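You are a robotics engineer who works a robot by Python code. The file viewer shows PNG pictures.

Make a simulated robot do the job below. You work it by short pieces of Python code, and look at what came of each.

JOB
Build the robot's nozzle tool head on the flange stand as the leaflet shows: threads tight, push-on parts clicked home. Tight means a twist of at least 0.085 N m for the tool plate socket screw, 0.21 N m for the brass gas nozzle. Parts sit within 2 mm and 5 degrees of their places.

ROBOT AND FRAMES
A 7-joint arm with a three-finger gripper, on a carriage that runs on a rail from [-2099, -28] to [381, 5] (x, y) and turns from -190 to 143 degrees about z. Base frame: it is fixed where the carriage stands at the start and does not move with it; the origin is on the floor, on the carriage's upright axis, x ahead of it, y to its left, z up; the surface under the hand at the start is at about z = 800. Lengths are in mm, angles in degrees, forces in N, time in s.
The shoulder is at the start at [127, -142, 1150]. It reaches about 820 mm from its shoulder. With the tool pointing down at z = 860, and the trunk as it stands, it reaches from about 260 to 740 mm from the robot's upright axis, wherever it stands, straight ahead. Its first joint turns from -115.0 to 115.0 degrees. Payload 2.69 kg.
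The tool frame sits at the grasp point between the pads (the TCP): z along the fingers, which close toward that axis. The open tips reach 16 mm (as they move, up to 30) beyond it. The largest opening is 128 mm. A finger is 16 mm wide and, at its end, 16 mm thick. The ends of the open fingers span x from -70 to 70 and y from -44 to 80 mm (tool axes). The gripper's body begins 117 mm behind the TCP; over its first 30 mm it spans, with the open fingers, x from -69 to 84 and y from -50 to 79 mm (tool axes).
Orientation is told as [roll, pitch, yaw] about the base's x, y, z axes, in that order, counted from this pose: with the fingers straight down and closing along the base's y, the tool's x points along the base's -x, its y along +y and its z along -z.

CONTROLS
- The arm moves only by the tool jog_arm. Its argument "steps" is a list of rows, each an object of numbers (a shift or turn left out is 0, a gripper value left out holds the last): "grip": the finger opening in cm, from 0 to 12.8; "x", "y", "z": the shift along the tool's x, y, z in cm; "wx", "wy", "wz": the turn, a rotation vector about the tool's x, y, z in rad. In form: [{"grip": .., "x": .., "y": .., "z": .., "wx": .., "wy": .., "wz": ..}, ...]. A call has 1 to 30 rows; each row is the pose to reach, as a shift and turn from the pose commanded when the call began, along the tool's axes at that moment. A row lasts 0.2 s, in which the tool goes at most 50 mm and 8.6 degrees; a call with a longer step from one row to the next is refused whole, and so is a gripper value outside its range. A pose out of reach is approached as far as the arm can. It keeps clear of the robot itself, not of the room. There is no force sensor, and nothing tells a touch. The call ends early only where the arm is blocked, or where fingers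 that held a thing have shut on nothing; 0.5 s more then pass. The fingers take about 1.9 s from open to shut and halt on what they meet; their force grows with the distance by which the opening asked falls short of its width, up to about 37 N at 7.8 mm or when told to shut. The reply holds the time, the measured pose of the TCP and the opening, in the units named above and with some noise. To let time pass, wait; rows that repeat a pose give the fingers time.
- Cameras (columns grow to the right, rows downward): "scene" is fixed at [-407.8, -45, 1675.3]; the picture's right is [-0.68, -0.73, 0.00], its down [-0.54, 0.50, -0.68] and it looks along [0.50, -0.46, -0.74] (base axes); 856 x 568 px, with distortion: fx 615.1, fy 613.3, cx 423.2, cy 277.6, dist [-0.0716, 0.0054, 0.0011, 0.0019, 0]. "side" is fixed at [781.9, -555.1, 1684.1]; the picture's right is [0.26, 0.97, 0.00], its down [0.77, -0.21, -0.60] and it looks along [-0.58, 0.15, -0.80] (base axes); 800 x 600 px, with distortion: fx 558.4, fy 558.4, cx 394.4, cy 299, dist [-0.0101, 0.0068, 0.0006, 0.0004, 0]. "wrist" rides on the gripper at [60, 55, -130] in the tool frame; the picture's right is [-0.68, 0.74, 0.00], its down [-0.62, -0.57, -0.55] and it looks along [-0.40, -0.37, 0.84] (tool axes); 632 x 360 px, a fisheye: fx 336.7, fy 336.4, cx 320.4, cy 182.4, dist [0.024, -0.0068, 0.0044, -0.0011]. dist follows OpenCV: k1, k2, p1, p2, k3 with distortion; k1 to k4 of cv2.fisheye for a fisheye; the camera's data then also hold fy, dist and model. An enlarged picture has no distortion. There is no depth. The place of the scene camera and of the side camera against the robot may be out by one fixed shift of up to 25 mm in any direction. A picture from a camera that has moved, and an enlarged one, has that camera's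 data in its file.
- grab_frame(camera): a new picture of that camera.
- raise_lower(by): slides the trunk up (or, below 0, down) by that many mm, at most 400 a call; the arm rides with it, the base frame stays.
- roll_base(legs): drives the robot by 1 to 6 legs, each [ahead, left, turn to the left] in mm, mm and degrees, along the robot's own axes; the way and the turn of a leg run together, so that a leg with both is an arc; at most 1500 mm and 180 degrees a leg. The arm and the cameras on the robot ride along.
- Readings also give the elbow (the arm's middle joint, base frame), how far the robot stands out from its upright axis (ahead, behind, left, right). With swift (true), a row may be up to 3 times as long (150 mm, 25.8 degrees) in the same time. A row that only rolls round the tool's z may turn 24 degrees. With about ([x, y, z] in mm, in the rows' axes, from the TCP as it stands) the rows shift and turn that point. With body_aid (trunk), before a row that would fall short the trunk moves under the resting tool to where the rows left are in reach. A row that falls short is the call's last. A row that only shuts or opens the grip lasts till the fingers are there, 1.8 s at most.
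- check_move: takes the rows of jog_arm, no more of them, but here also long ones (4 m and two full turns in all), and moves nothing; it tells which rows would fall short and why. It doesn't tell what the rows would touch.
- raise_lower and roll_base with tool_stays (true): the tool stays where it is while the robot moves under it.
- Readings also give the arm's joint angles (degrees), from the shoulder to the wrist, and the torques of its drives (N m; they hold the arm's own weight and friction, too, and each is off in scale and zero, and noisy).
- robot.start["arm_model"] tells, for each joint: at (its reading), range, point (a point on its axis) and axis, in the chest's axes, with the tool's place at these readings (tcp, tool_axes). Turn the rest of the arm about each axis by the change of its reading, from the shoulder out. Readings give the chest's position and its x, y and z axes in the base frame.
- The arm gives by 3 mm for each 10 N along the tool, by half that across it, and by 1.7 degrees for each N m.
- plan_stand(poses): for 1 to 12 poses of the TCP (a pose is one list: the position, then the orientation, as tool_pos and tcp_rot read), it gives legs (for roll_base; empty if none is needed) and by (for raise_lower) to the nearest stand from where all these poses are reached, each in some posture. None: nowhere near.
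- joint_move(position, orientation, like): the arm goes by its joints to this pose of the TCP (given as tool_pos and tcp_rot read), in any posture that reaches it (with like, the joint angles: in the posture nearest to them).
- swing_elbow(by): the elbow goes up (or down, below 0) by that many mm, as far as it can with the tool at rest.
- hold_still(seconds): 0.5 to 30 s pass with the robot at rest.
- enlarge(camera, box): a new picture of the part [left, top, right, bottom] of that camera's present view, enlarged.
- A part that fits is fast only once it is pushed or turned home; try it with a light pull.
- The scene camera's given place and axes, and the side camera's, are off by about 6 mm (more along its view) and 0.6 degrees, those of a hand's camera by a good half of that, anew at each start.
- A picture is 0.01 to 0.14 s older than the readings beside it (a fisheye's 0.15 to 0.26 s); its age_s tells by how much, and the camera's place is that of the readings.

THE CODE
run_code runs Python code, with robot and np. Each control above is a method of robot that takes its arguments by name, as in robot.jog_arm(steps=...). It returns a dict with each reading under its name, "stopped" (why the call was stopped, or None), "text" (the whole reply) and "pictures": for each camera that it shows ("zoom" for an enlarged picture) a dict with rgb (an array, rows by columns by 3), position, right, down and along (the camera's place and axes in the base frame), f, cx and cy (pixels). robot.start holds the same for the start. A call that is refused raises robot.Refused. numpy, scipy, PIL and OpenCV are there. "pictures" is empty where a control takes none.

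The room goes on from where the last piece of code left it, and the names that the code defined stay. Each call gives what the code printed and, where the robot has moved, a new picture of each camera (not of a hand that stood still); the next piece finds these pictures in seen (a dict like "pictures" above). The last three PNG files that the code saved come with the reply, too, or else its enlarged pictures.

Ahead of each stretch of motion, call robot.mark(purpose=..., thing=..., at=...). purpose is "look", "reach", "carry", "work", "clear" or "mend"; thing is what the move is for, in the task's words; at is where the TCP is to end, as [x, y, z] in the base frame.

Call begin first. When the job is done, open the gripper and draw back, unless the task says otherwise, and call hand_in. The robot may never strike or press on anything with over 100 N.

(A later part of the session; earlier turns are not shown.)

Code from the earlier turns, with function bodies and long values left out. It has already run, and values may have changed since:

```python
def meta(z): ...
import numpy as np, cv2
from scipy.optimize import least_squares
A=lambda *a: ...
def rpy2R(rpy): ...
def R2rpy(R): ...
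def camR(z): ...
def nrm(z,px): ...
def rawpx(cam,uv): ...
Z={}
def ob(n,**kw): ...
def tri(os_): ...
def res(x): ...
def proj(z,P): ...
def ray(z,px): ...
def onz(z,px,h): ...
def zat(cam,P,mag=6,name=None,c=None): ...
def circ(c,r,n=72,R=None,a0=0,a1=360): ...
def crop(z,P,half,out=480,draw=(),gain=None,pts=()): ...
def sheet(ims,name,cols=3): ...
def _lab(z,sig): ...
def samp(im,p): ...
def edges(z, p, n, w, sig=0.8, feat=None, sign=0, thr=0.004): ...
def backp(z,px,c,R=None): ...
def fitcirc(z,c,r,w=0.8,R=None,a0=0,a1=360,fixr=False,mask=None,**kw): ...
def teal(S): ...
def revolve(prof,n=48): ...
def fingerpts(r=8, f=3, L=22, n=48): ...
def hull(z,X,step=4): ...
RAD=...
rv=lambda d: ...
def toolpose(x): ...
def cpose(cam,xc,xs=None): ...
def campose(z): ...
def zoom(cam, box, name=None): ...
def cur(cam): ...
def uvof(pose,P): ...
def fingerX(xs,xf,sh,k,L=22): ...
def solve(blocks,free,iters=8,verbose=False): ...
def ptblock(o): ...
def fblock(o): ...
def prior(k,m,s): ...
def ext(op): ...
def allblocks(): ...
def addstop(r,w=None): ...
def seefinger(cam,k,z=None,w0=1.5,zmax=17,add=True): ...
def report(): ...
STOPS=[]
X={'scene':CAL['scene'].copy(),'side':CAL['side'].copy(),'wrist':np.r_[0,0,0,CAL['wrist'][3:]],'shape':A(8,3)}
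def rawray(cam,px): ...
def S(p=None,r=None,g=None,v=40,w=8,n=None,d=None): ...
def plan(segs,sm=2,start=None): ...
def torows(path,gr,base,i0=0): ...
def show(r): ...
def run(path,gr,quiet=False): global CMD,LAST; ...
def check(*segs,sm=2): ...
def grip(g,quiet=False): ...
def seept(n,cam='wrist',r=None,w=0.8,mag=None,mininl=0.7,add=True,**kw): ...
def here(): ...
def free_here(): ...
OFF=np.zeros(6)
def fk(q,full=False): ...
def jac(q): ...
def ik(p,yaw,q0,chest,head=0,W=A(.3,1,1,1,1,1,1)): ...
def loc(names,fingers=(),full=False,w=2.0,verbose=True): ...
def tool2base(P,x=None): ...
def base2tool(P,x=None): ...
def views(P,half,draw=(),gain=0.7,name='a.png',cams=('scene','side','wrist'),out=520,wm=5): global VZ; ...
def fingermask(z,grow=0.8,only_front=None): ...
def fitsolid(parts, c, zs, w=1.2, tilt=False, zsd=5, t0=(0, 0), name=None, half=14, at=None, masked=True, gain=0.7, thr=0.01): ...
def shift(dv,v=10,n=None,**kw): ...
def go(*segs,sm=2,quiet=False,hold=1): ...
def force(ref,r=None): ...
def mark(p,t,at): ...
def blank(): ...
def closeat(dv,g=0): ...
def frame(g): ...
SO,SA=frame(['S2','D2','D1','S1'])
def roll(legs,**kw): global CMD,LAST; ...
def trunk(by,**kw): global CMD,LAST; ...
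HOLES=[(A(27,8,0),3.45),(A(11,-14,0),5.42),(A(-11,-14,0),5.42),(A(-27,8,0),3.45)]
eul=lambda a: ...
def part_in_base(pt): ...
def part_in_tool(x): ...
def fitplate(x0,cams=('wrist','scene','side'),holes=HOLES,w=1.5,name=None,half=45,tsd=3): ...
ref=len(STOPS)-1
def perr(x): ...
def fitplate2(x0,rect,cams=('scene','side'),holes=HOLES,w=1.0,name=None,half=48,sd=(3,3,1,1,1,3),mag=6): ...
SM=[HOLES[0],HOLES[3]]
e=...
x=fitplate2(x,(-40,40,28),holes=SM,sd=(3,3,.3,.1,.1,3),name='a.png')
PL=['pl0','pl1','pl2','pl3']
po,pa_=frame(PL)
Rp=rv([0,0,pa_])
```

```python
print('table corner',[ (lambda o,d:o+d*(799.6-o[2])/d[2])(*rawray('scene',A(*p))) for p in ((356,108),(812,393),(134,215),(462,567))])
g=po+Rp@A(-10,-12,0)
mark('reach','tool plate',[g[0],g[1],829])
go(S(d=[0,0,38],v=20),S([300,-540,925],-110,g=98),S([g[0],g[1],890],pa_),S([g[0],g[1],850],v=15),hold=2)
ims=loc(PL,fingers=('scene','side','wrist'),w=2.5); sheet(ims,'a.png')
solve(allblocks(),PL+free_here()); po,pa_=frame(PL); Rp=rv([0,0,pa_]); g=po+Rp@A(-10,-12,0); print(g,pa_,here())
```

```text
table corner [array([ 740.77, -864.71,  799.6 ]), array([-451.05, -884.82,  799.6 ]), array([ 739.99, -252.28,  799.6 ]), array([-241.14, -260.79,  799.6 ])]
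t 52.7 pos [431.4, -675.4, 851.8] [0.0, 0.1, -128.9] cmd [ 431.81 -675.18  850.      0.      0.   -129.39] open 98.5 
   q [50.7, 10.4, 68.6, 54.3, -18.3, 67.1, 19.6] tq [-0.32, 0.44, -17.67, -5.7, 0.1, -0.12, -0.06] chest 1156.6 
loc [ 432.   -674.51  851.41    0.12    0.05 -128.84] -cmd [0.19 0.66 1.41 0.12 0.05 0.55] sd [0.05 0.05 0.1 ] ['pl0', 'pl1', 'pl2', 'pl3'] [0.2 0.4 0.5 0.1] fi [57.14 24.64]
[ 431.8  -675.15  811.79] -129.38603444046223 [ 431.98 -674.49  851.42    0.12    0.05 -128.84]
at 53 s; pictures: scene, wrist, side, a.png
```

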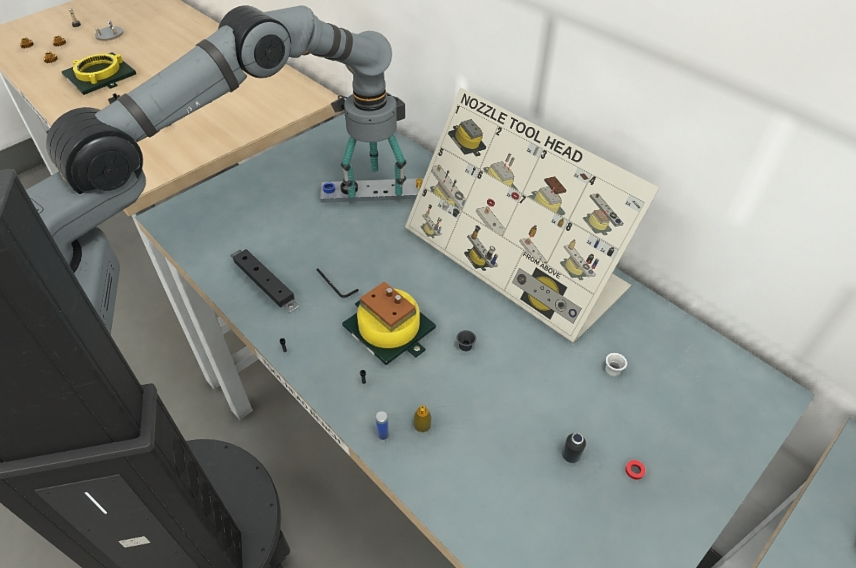

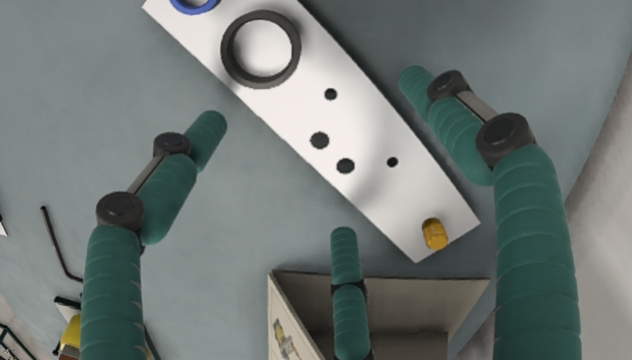

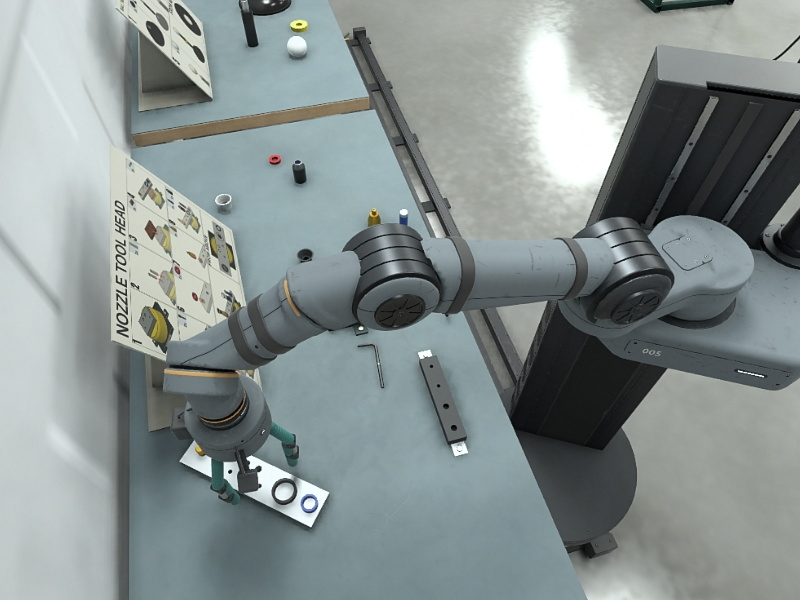

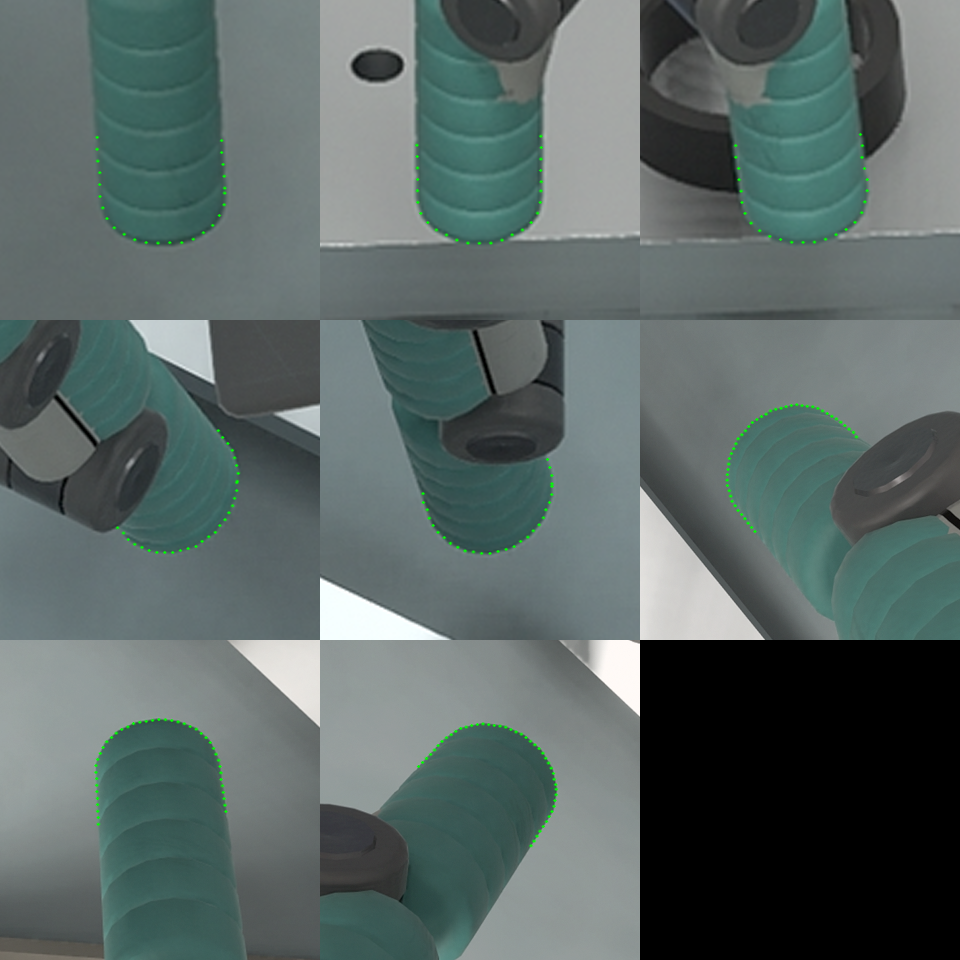

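```python
ims=[]
for n,c,rs in (('black',(-68,0,9),(15.3,16.3,19.6)),('blue',(-112,0,9),(8.3,9.3,12.6))):
    P=po+Rp@A(*c); z=zat('wrist',P,3.5) or zat('side',P); Z['pl_'+n]=z
    ims.append(crop(z,P,24 if n=='black' else 16,out=520,gain=.6,draw=[circ(P,r,24) for r in rs[1:]]+[circ(P-[0,0,9],rs[0],36)]))
P=po+Rp@A(85,0,0); z=zat('wrist',P); ims.append(crop(z,P+[0,0,8],18,out=520,gain=.8,draw=[circ(P,6,24),circ(P+[0,0,15],6,24),circ(P+[0,0,16],5,24)]))
sheet(ims,'b.png')
dv=np.r_[g[:2],829.8,0,0,pa_]-here(); dv[3:5]=0
go(S(d=dv,v=10,g=92),sm=1); loc(PL); dv=np.r_[g[:2],829.8,0,0,pa_]-here(); print(dv); dv[3:5]=0
assert np.abs(dv).max()<2.5
r=closeat(dv,0)
x=fitplate(np.r_[po,0,0,pa_],cams=('wrist',),name='a.png'); PT=part_in_tool(x); print(PT[0])
```

```text
t 53.8 pos [432.5, -674.9, 829.5] [-0.1, 0.1, -129.3] cmd [ 431.63 -675.84  828.38    0.      0.   -129.94] open 92.5 
   q [50.6, 10.5, 71.8, 52.8, -17.7, 65.1, 20.9] tq [-0.17, 0.72, -17.88, -5.7, 0.09, -0.12, -0.01] chest 1156.6 
loc [ 431.91 -674.58  829.89   -0.06    0.1  -129.35] -cmd [ 0.28  1.26  1.5  -0.06  0.1   0.59] sd [0.09 0.04 0.16] ['pl0', 'pl1', 'pl2', 'pl3'] [0.2 0.2 0.1 0.1] fi [54.25 25.67]
[-0.11 -0.58 -0.09  0.06 -0.1  -0.03]
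t 54.9 pos [433.5, -675.9, 829.7] [-0.1, 0.1, -130.0] cmd [ 431.52 -676.41  828.3     0.      0.   -129.98] open 79.5 
   q [50.6, 10.4, 72.0, 52.2, -17.8, 65.6, 21.2] tq [0.26, 0.41, -17.43, -6.05, -0.09, -0.06, -0.12] chest 1156.5 
plate fit [ 434.65 -692.3   811.4    -0.03    0.05 -129.87] n ['wr', 'wr', 'wr', 'wr'] res 0.2
[-10.89  11.99  17.8 ]
at 55 s; pictures: scene, wrist, side, b.png, a.png
```

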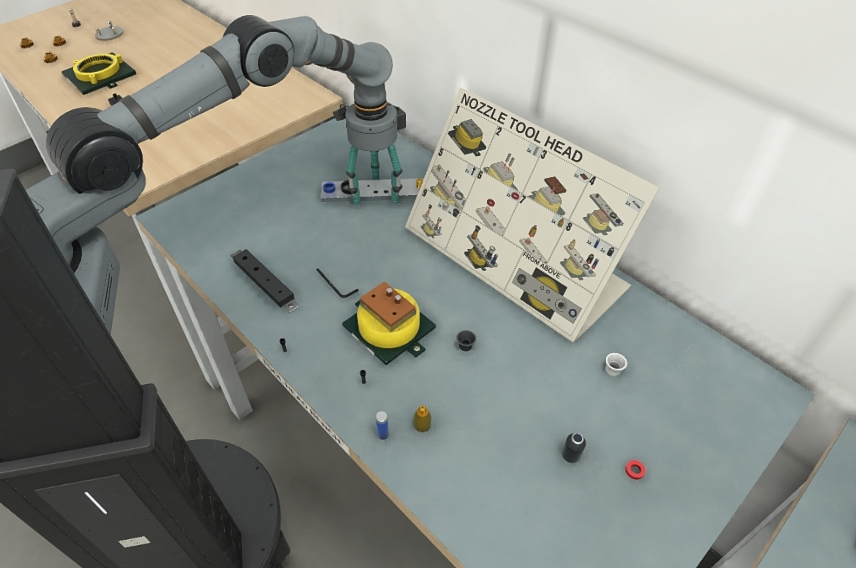

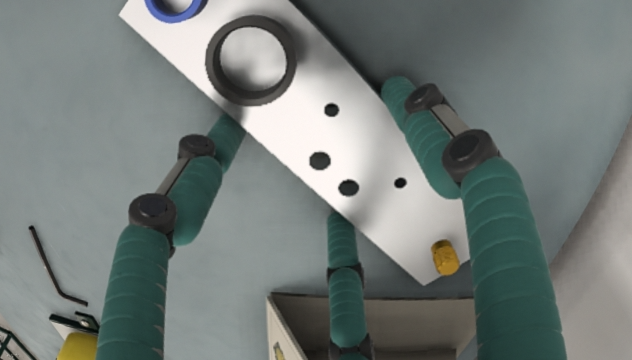

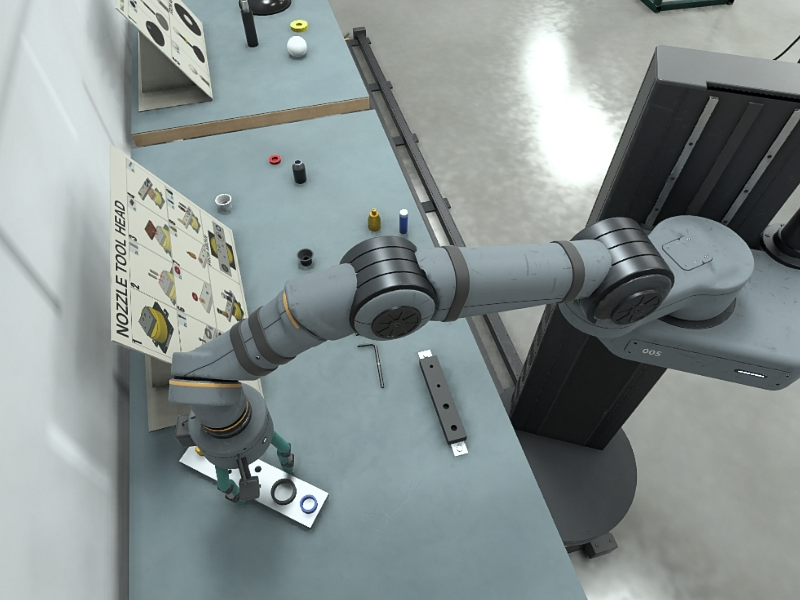

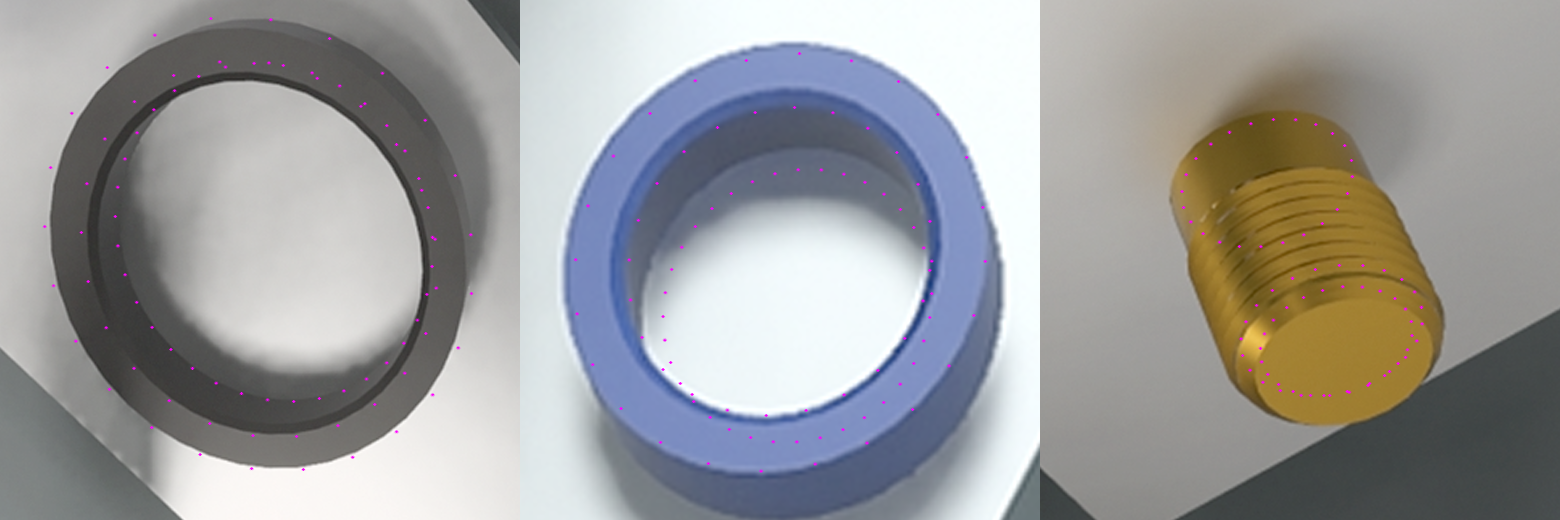

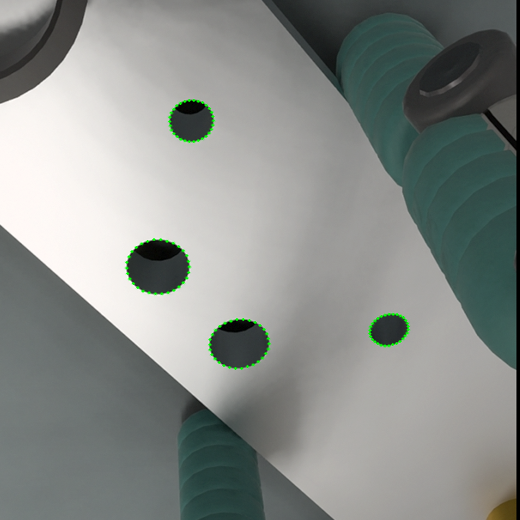

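```python
def tool_for(xp,pt):
    R=eul(xp[3:])@pt[1].T; return np.r_[xp[:3]-R@pt[0],R2rpy(R)]
tg=tool_for(np.r_[SO+[0,0,21],0,0,SA],PT); print(tg)
mark('carry','tool plate',tg)
go(S(d=[0,0,12],v=8),S(d=[0,12,38],v=20))
x=fitplate(part_in_base(PT),cams=('wrist',)); PT=part_in_tool(x); print(PT[0])
assert np.abs(x[3:5]).max()<2 and LAST['opening']>75
tg=tool_for(np.r_[SO+[0,0,21],0,0,SA],PT); print(tg)
segs=[S([425,-590,925],-105),S([300,-490,940],-45),S(tg[:3]+[0,0,38],tg[3:]),S(tg[:3]+[0,0,11+3.5],v=10)]
path,_=plan(segs); cs=np.array([[a,b,0] for a in np.linspace(-130,110,13) for b in (-28,28)],float); dm=[]
for q in path:
    p,R=toolpose(q); W=p+(PT[0]+cs@PT[1].T)@R.T; yl=-652-(W[:,2]-12-803)*0.575
    dm.append(np.min(np.hypot(np.maximum(W[:,0]-315,0),np.maximum(W[:,1]-yl,0))))
print(np.round(dm)); t=check(*segs)
if 'every row' in t and min(dm)>20:
    go(*segs,hold=2)
    ims=loc([],fingers=('scene','side','wrist'),w=2.5)
    x=fitplate(part_in_base(PT),name='a.png'); print(perr(x),part_in_tool(x)[0])
```

```text
[ 126.33 -470.37  898.17   -0.07    0.09    0.74]
t 56.8 pos [433.1, -662.8, 878.6] [-0.1, 0.1, -129.9] cmd [ 431.52 -664.41  878.3     0.      0.   -129.98] open 79.5 
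   q [49.1, 12.5, 62.4, 61.0, -18.2, 66.5, 20.3] tq [0.46, -0.49, -18.91, -7.25, 0.01, 0.05, -0.15] chest 1156.5 
plate fit [ 434.7  -679.4   860.35   -0.03    0.03 -129.8 ] n ['wr', 'wr', 'wr', 'wr'] res 0.1
[-10.87  11.93  17.87]
[ 126.32 -470.3   898.24   -0.08    0.03    0.73]
[ 29.  37.  48.  58.  63.  66.  71.  80.  92. 106. 124. 138. 149. 161. 177. 196. 214. 222. 216. 211. 210.]
21 rows: every row is in reach
t 61.4 pos [126.3, -470.8, 914.2] [-0.3, 0.0, 0.7] cmd [ 126.32 -470.3   912.74   -0.08    0.03    0.73] open 79.5 
   q [90.6, 3.5, 38.2, 105.6, -10.5, 41.6, -135.5] tq [0.16, 0.16, -14.88, -5.25, 0.02, -0.07, -0.08] chest 1156.4 
loc [ 126.27 -470.9   912.77   -0.34    0.09    0.74] -cmd [-0.05 -0.6   0.04 -0.25  0.06  0.01] sd [0.07 0.06 0.17] [] [] fi [47.52 27.95]
plate fit [ 136.98 -458.95  894.72   -0.25    0.01    0.79] n ['wr', 'wr', 'wr', 'wr', 'sc', 'sc', 'sc', 'si', 'si', 'si', 'si'] res 0.8
[-0.06 -0.68 35.38 -0.25  0.01  0.02] [-10.89  11.92  17.96]
at 61 s; pictures: scene, wrist, side, a.png
```

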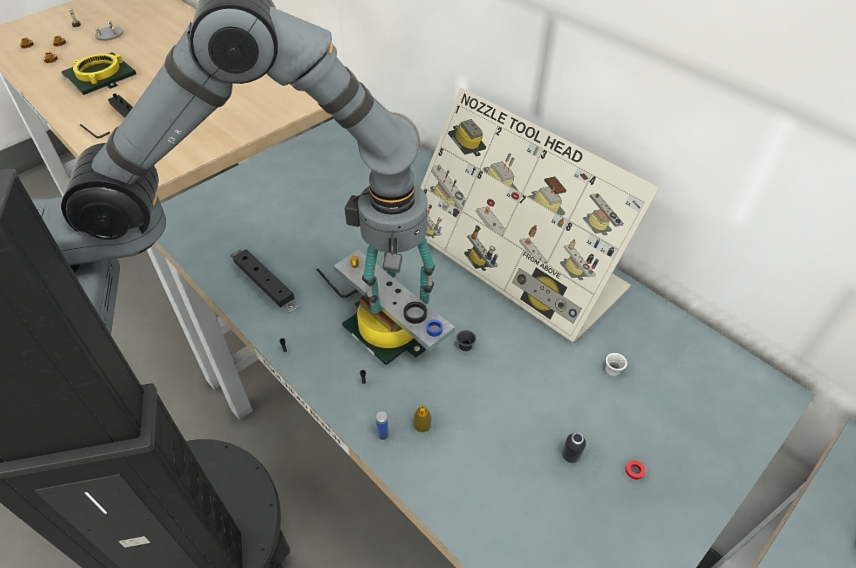

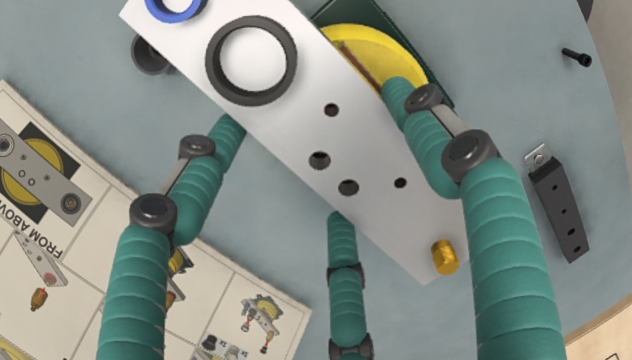

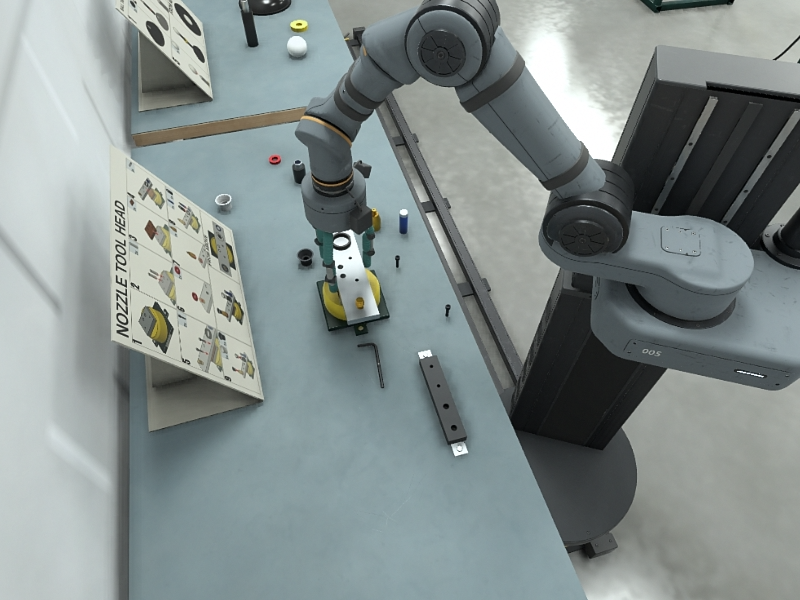

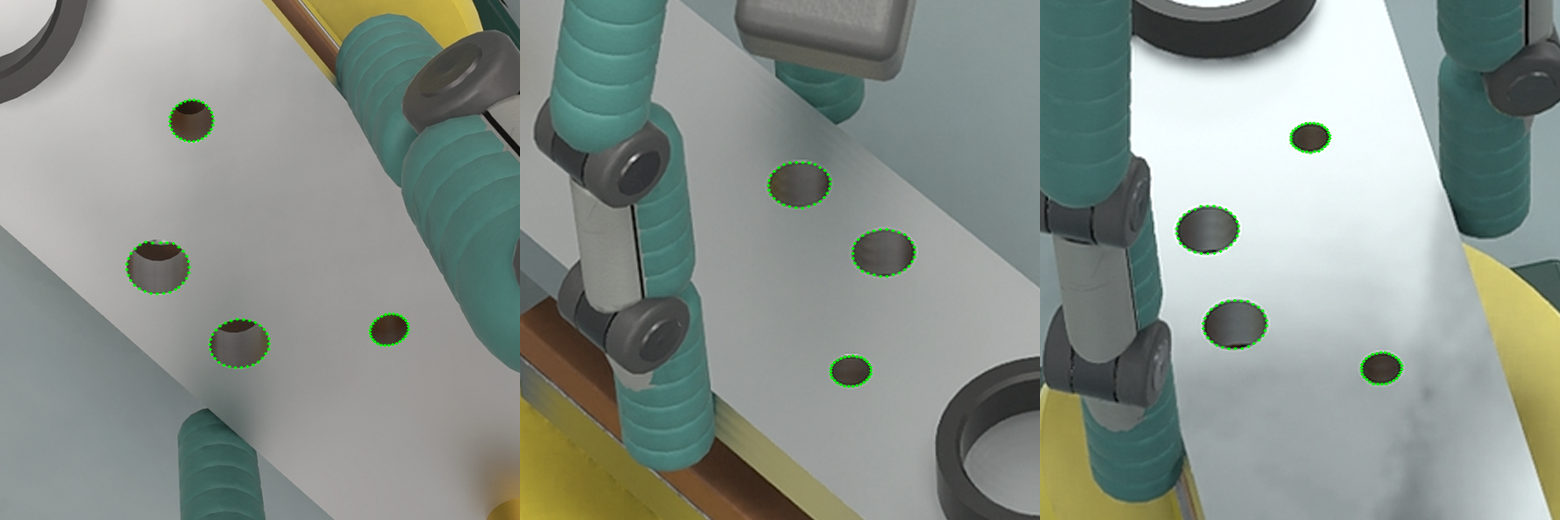

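```python
PT=part_in_tool(x); ref=len(STOPS)-1; e=perr(x)
go(S(d=[-e[0],-e[1]*.8,-2.2,0.15,0,0],n=1),S(d=[0,0,-5],n=2),sm=1)
x=fitplate(part_in_base(PT),cams=('scene','side'),name='a.png'); e=perr(x); F=force(ref); print(e,F)
if e[2]<29.8 and F[2]<5:
    go(S(d=[-e[0]*.8,-e[1]*.8,-(e[2]-22.5)],n=2),S(d=[0,0,-2.8],n=2),sm=1)
    x=fitplate(part_in_base(PT),cams=('scene','side'),name='a.png'); e=perr(x); F=force(ref); print(e,F)
```

```text
t 62.5 pos [126.4, -469.6, 905.2] [-0.3, 0.1, 0.6] cmd [ 126.38 -469.75  905.54    0.07    0.03    0.73] open 79.5 
   q [90.6, 3.6, 39.1, 105.8, -10.1, 40.3, -135.3] tq [0.1, 0.03, -14.97, -5.64, -0.17, 0.1, -0.12] chest 1156.4 
plate fit [ 136.53 -458.03  887.87   -0.28   -0.08    0.73] n ['sc', 'sc', 'sc', 'si', 'si', 'si', 'si'] res 0.6
[-0.51  0.23 28.53 -0.28 -0.08 -0.04] [ 0.07 -0.79 -1.38]
t 63.8 pos [125.9, -470.4, 899.6] [0.0, 0.0, 1.3] cmd [ 126.78 -469.94  896.71    0.07    0.03    0.73] open 79.5 
   q [90.6, 3.6, 40.5, 105.3, -10.1, 39.6, -135.4] tq [-0.03, 0.24, -13.81, -5.09, -0.1, -0.05, -0.05] chest 1156.5 
plate fit [ 136.52 -458.27  880.75    0.1    -0.22    1.26] n ['sc', 'sc', 'sc', 'si', 'si', 'si', 'si'] res 0.4
[-0.51 -0.01 21.4   0.1  -0.22  0.49] [ 0.23 -0.18  2.45]
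at 64 s; pictures: scene, wrist, side, a.png
```

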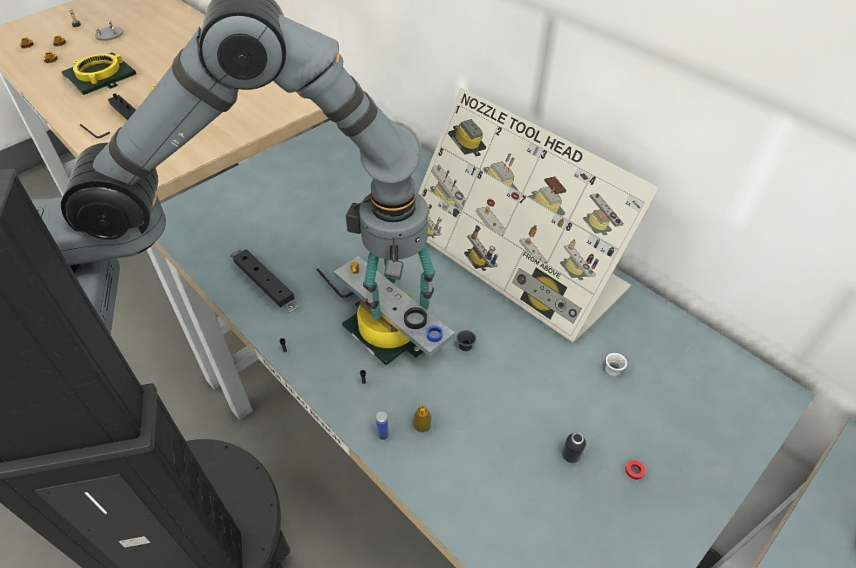

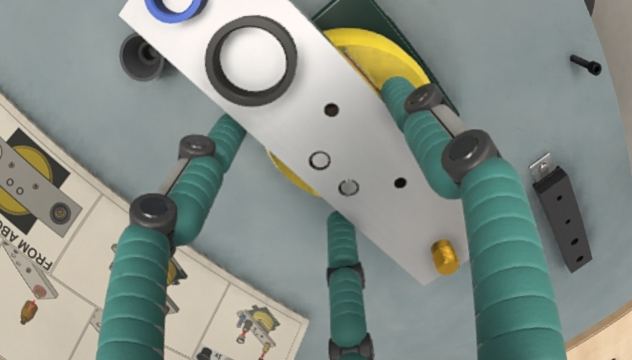

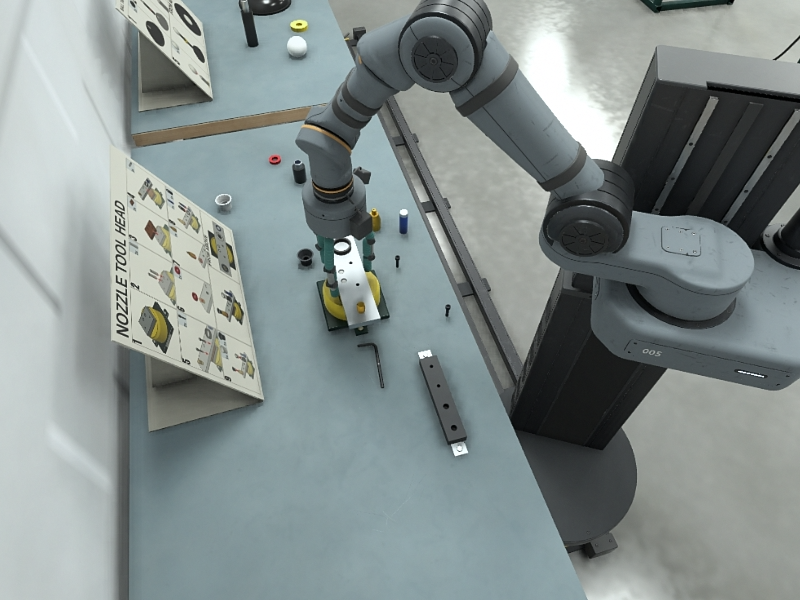

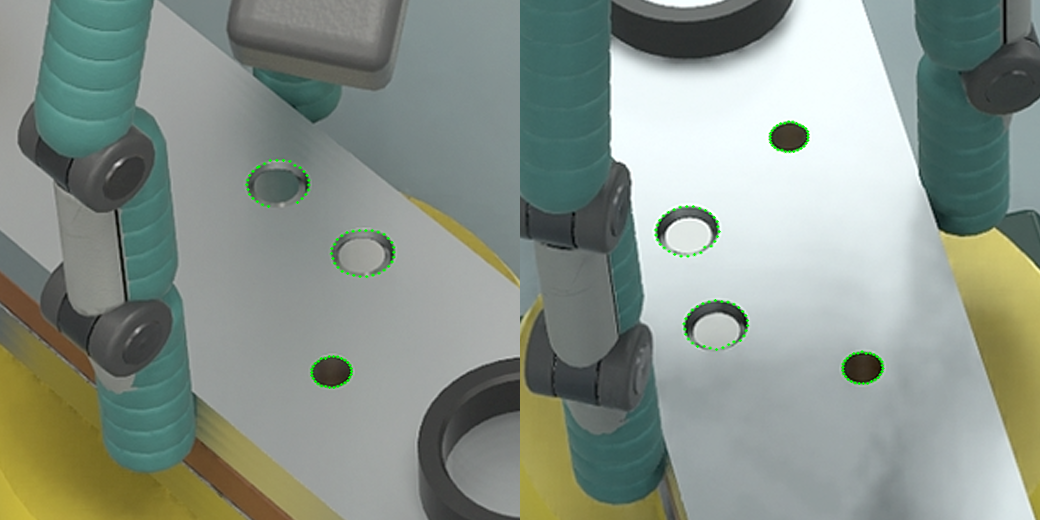

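```python
go(S(d=[0.55,0.0,-0.9,0,0.1,-0.15],n=1),sm=1)
x=fitplate(x,cams=('scene','side')); e=perr(x); F=force(ref); print(e,F)
mark('clear','tool plate',here()[:3]+[0,0,40])
grip(94)
x=fitplate(x,cams=('scene','side'),name='a.png'); print(perr(x)); XPL=x.copy()
for n in ('scrA','scrB','ring','noz','blue','blk','wcap'): print(n,X[n])
```

```text
t 64.5 pos [126.2, -470.6, 899.6] [-0.1, 0.1, 0.7] cmd [ 127.33 -469.94  895.81    0.07    0.13    0.58] open 79.5 
   q [90.4, 3.7, 40.4, 105.5, -10.3, 39.4, -134.6] tq [-0.48, -0.6, -12.22, -3.46, 0.51, 0.06, -0.13] chest 1156.5 
plate fit [ 136.78 -458.5   880.67    0.18   -0.02    0.78] n ['sc', 'sc', 'sc', 'si', 'si', 'si', 'si'] res 0.3
[-0.25 -0.23 21.33  0.18 -0.02  0.01] [-2.07  1.02  7.61]
t 65.3 pos [126.0, -468.1, 895.2] [-0.1, 0.1, 0.7] cmd [ 127.33 -469.94  895.81    0.07    0.13    0.58] open 93.6 
   q [90.3, 3.8, 40.6, 105.9, -10.1, 38.8, -134.5] tq [0.16, 0.09, -13.54, -4.42, -0.01, -0.09, -0.09] chest 1156.4 
plate fit [ 137.07 -458.24  880.59    0.17   -0.03    0.73] n ['sc', 'sc', 'sc', 'si', 'si', 'si', 'si'] res 0.2
[ 0.04  0.02 21.25  0.17 -0.03 -0.04]
scrA [  76.14 -351.01  832.41]
scrB [ 217.98 -291.12  831.87]
ring [-320.49 -548.45  806.87]
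noz [ -45.7  -369.49  851.54]
blue [ -18.02 -312.28  857.42]
blk [-237.67 -499.92  852.46]
wcap [-189.66 -676.26  824.01]
at 65 s; pictures: scene, wrist, side, a.png
```

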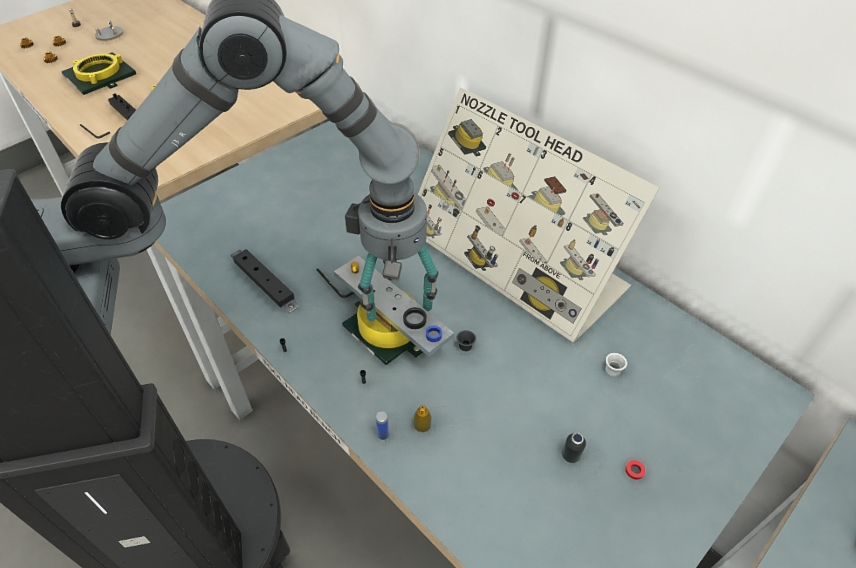

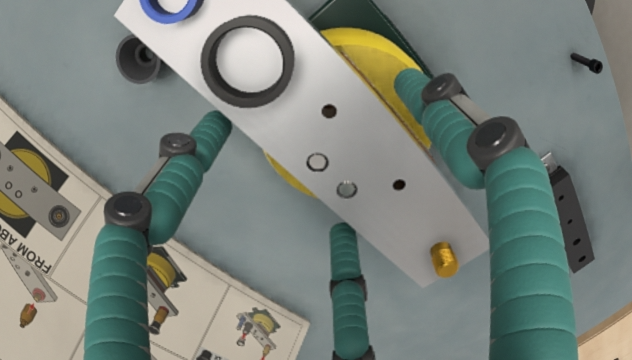

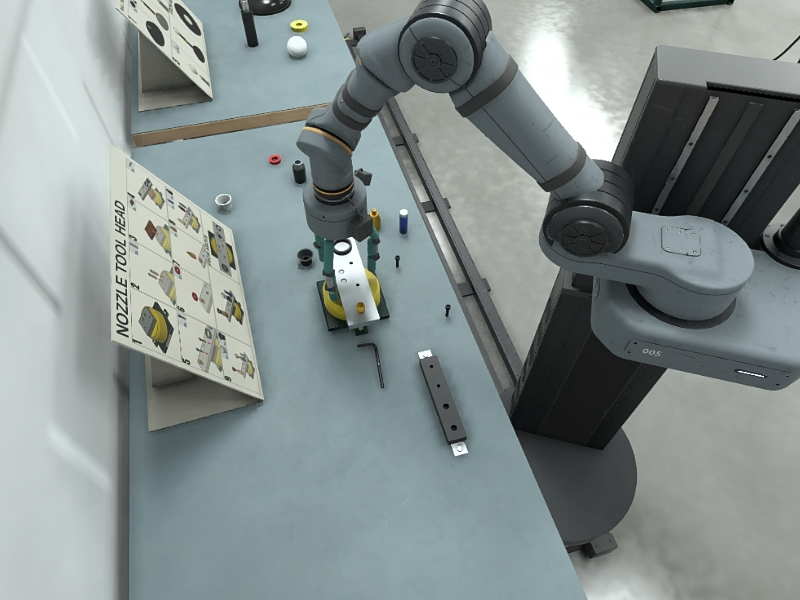

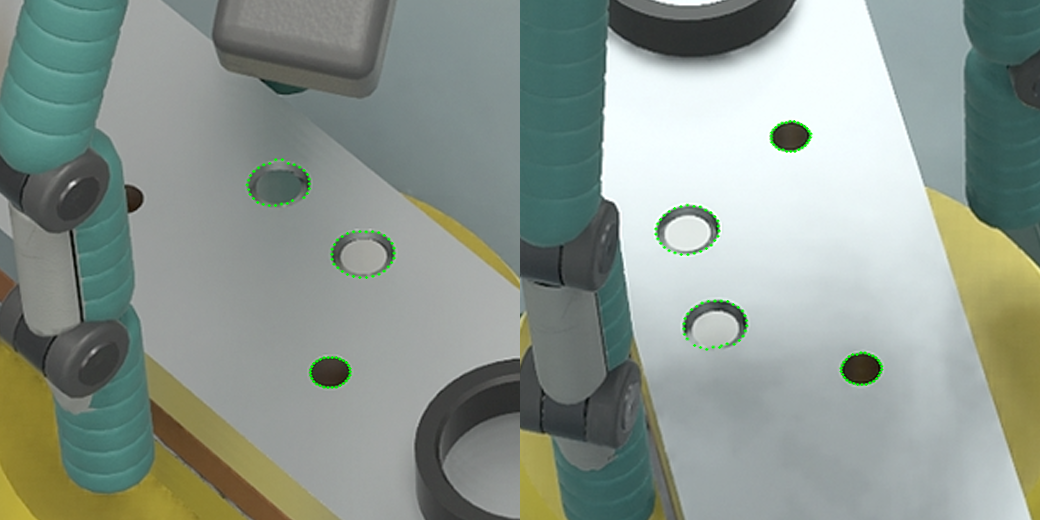

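```python
PO=XPL[:3].copy(); RP=rv([0,0,XPL[5]])
for n,(h,r) in zip(('P1','Q1','Q2','P2'),HOLES): X[n]=PO+RP@h; RAD[n]=r
loc(['P1','P2','Q1','Q2','rack3','rack2'],fingers=('scene','side','wrist'))
TZ=799.7
SCR=[([(2.4,0),(2.9,.5),(2.9,26)],0,24),([(5,26),(5,31.5),(4.5,32)],26,32)]
for n,nm in (('scrA','a.png'),('scrB','b.png')):
    P=X[n].copy(); P[2]-=32
    zs=[z for z in [zat(c,P+[0,0,16]) for c in ('scene','side','wrist')] if z is not None]
    xs=fitsolid(SCR,P,zs,name=nm,half=20,at=16,gain=.5); print(n,xs); X[n+'0']=xs[:3]
q=LAST['joint angles']; ch=np.array(LAST['chest position']); hd=LAST['robot x, y, heading'][2]
for dz in (0,-80,-160):
    for k,p in (('scrA',[76,-351,851]),('scrB',[218,-291,851]),('S1',[164,-450,910]),('S2',[110,-450,910])):
        print(dz,k,*ik(p,0,q,ch+[0,0,dz],hd))
check(S(d=[0,0,40]),S([218,-291,920]),S([218,-291,851]))
```

```text
loc [ 127.24 -469.66  896.35   -0.06    0.08    0.74] -cmd [-0.09  0.28  0.55 -0.12 -0.05  0.17] sd [0.04 0.03 0.09] ['P1', 'P2', 'Q1', 'Q2', 'rack3', 'rack2'] [0.2 0.2 0.2 0.1 0.1 0.1] fi [54.92 25.5 ]
scrA [  75.99 -350.89  799.72    0.     -0.  ]
scrB [ 217.96 -290.92  799.68    0.      0.  ]
0 scrA [  95.82   15.36   42.15  122.08   -4.6    18.24 -145.67] 2.481819080425819e-13
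0 scrB [  90.09   12.     36.78  157.93    4.28  -16.99 -127.74] 3.612604990304976e-13
0 S1 [  88.87    2.41   33.99  116.25   -8.84   34.5  -130.02] 2.31335954426011e-13
0 S2 [  91.55    5.83   37.89  107.38  -10.41   40.33 -137.7 ] 7.283063041541027e-14
-80 scrA [  96.41   14.49   28.07  121.17   -9.15   35.68 -149.95] 7.105427357601002e-14
-80 scrB [  91.37    9.59   11.21  156.5    -3.58   14.21 -134.43] 3.2475767517401094e-13
-80 S1 [  89.39    1.66   22.92  111.27  -14.13   53.42 -135.08] 1.1457157353758233e-13
-80 S2 [  92.09    5.06   27.84  102.48  -15.52   58.05 -142.57] 5.142023797346109e-13
-160 scrA [  97.17   13.36   17.12  114.79  -14.94   56.14 -155.37] 3.991707417636729e-13
-160 scrB [  92.38    7.69   -7.77  147.36  -12.28   47.02 -142.25] 1.718573603063735e-13
-160 S1 [  90.02    0.73   15.76  100.94  -20.86   74.61 -141.52] 1.5173040782245993e-13
-160 S2 [  92.8     4.04   21.46   92.08  -22.24   78.52 -148.99] 7.000288524934473e-14
10 rows: every row is in reach
at 65 s; pictures: scene, wrist, side, a.png, b.png
```

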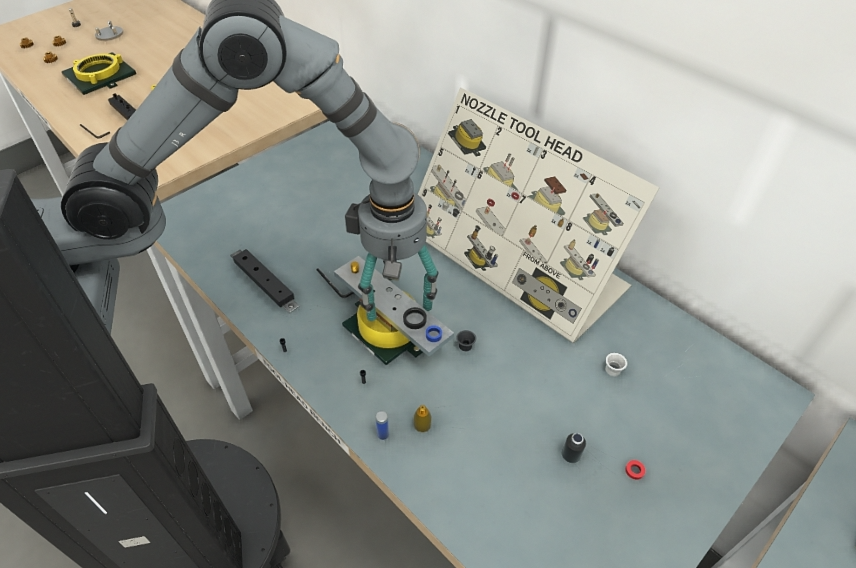

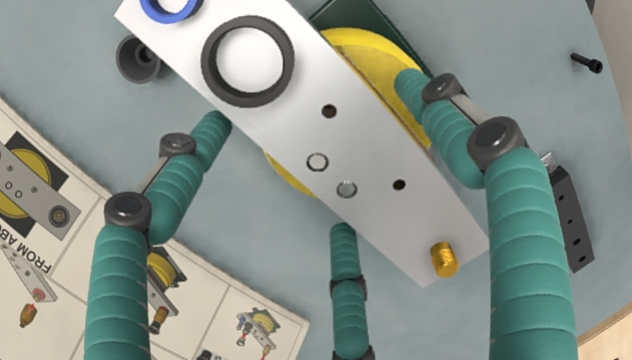

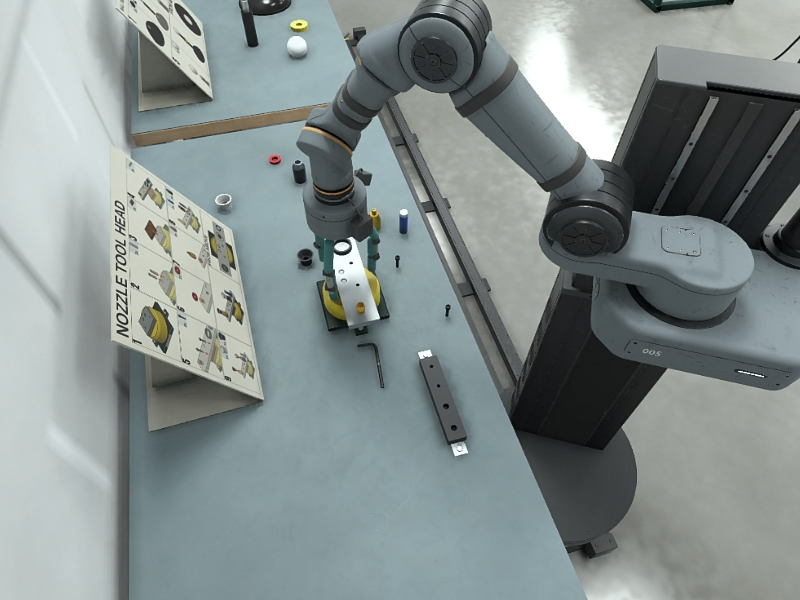

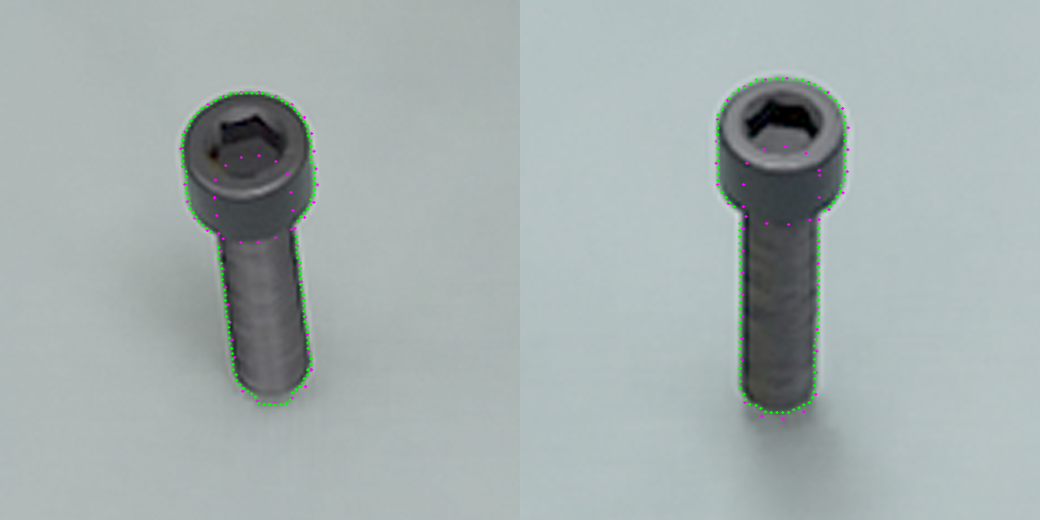

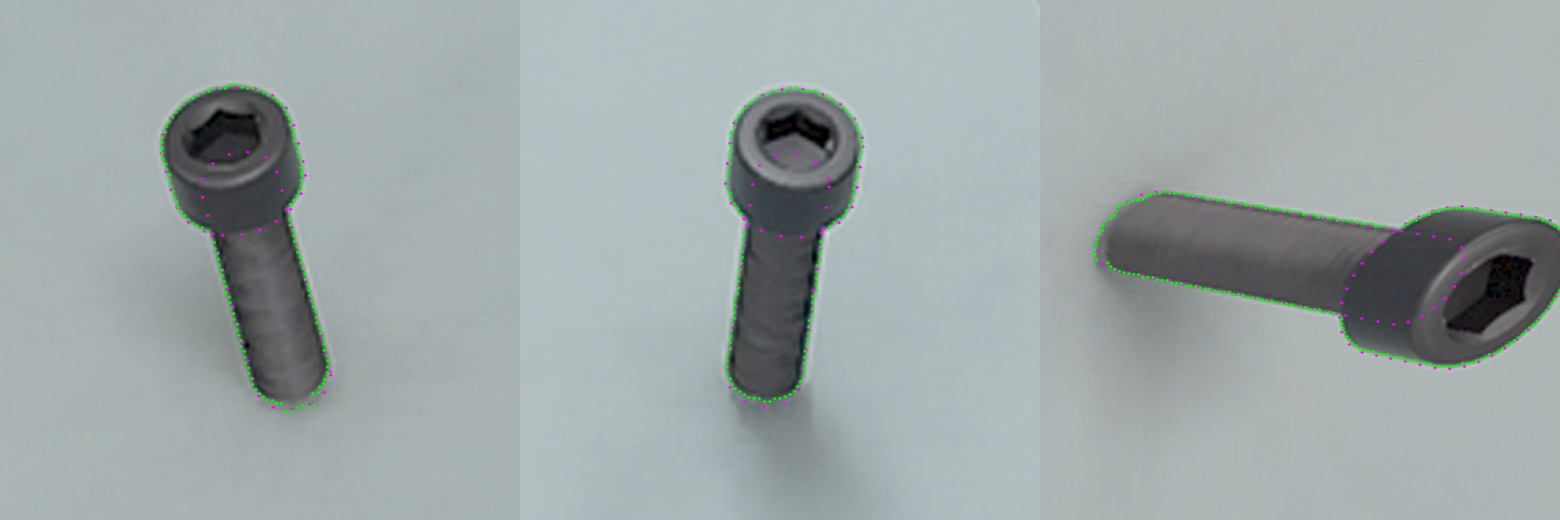

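```python
SCR=[([(1.9,0),(2.88,1.0),(2.88,26)],0,24),([(4.95,26),(4.95,31.4),(4.4,32)],26,32)]
OFF[:]=0; OFF[:3]=[-0.1,0,0.4]
s0=X['scrA0'].copy(); gz=TZ+32-8.5+28.1
mark('reach','tool plate socket screw',[s0[0],s0[1],gz])
go(S(d=[0,0,38],v=20),S([s0[0]+5,s0[1]-10,930],-22,g=26),S([s0[0],s0[1],885],-25,v=25),S([s0[0],s0[1],gz],v=12),hold=2)
def check_screw(s0,lm=['P1','P2','Q1','Q2']):
    loc(lm,fingers=('scene','side','wrist'))
    zs=[z for z in [zat(c,s0+[0,0,16]) for c in ('scene','side','wrist')] if z is not None]
    xs=fitsolid(SCR,s0,zs,name='a.png',half=20,at=16,gain=.5); print('screw',xs,'head - tool axis',xs[:3]+[0,0,29]-tool2base([0,0,22.6])); return xs
xs=check_screw(s0)
```

```text
t 68.2 pos [74.6, -350.2, 852.2] [-0.1, -0.1, -24.8] cmd [  76.09 -350.89  850.9     0.      0.    -25.  ] open 26.4 
   q [95.9, 15.6, 42.0, 121.9, -4.1, 18.5, -121.7] tq [-0.04, 0.04, -12.37, -2.89, -0.06, -0.1, -0.07] chest 1156.4 
loc [  74.89 -351.46  851.54   -0.1    -0.06  -24.79] -cmd [-1.2  -0.58  0.64 -0.1  -0.06  0.21] sd [0.07 0.06 0.09] ['P2'] [0.1] fi [21.12 29.48]
screw [  76.01 -350.86  799.78   -0.      0.  ] head - tool axis [ 1.12  0.65 -0.16]
at 68 s; pictures: scene, wrist, side, a.png
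```

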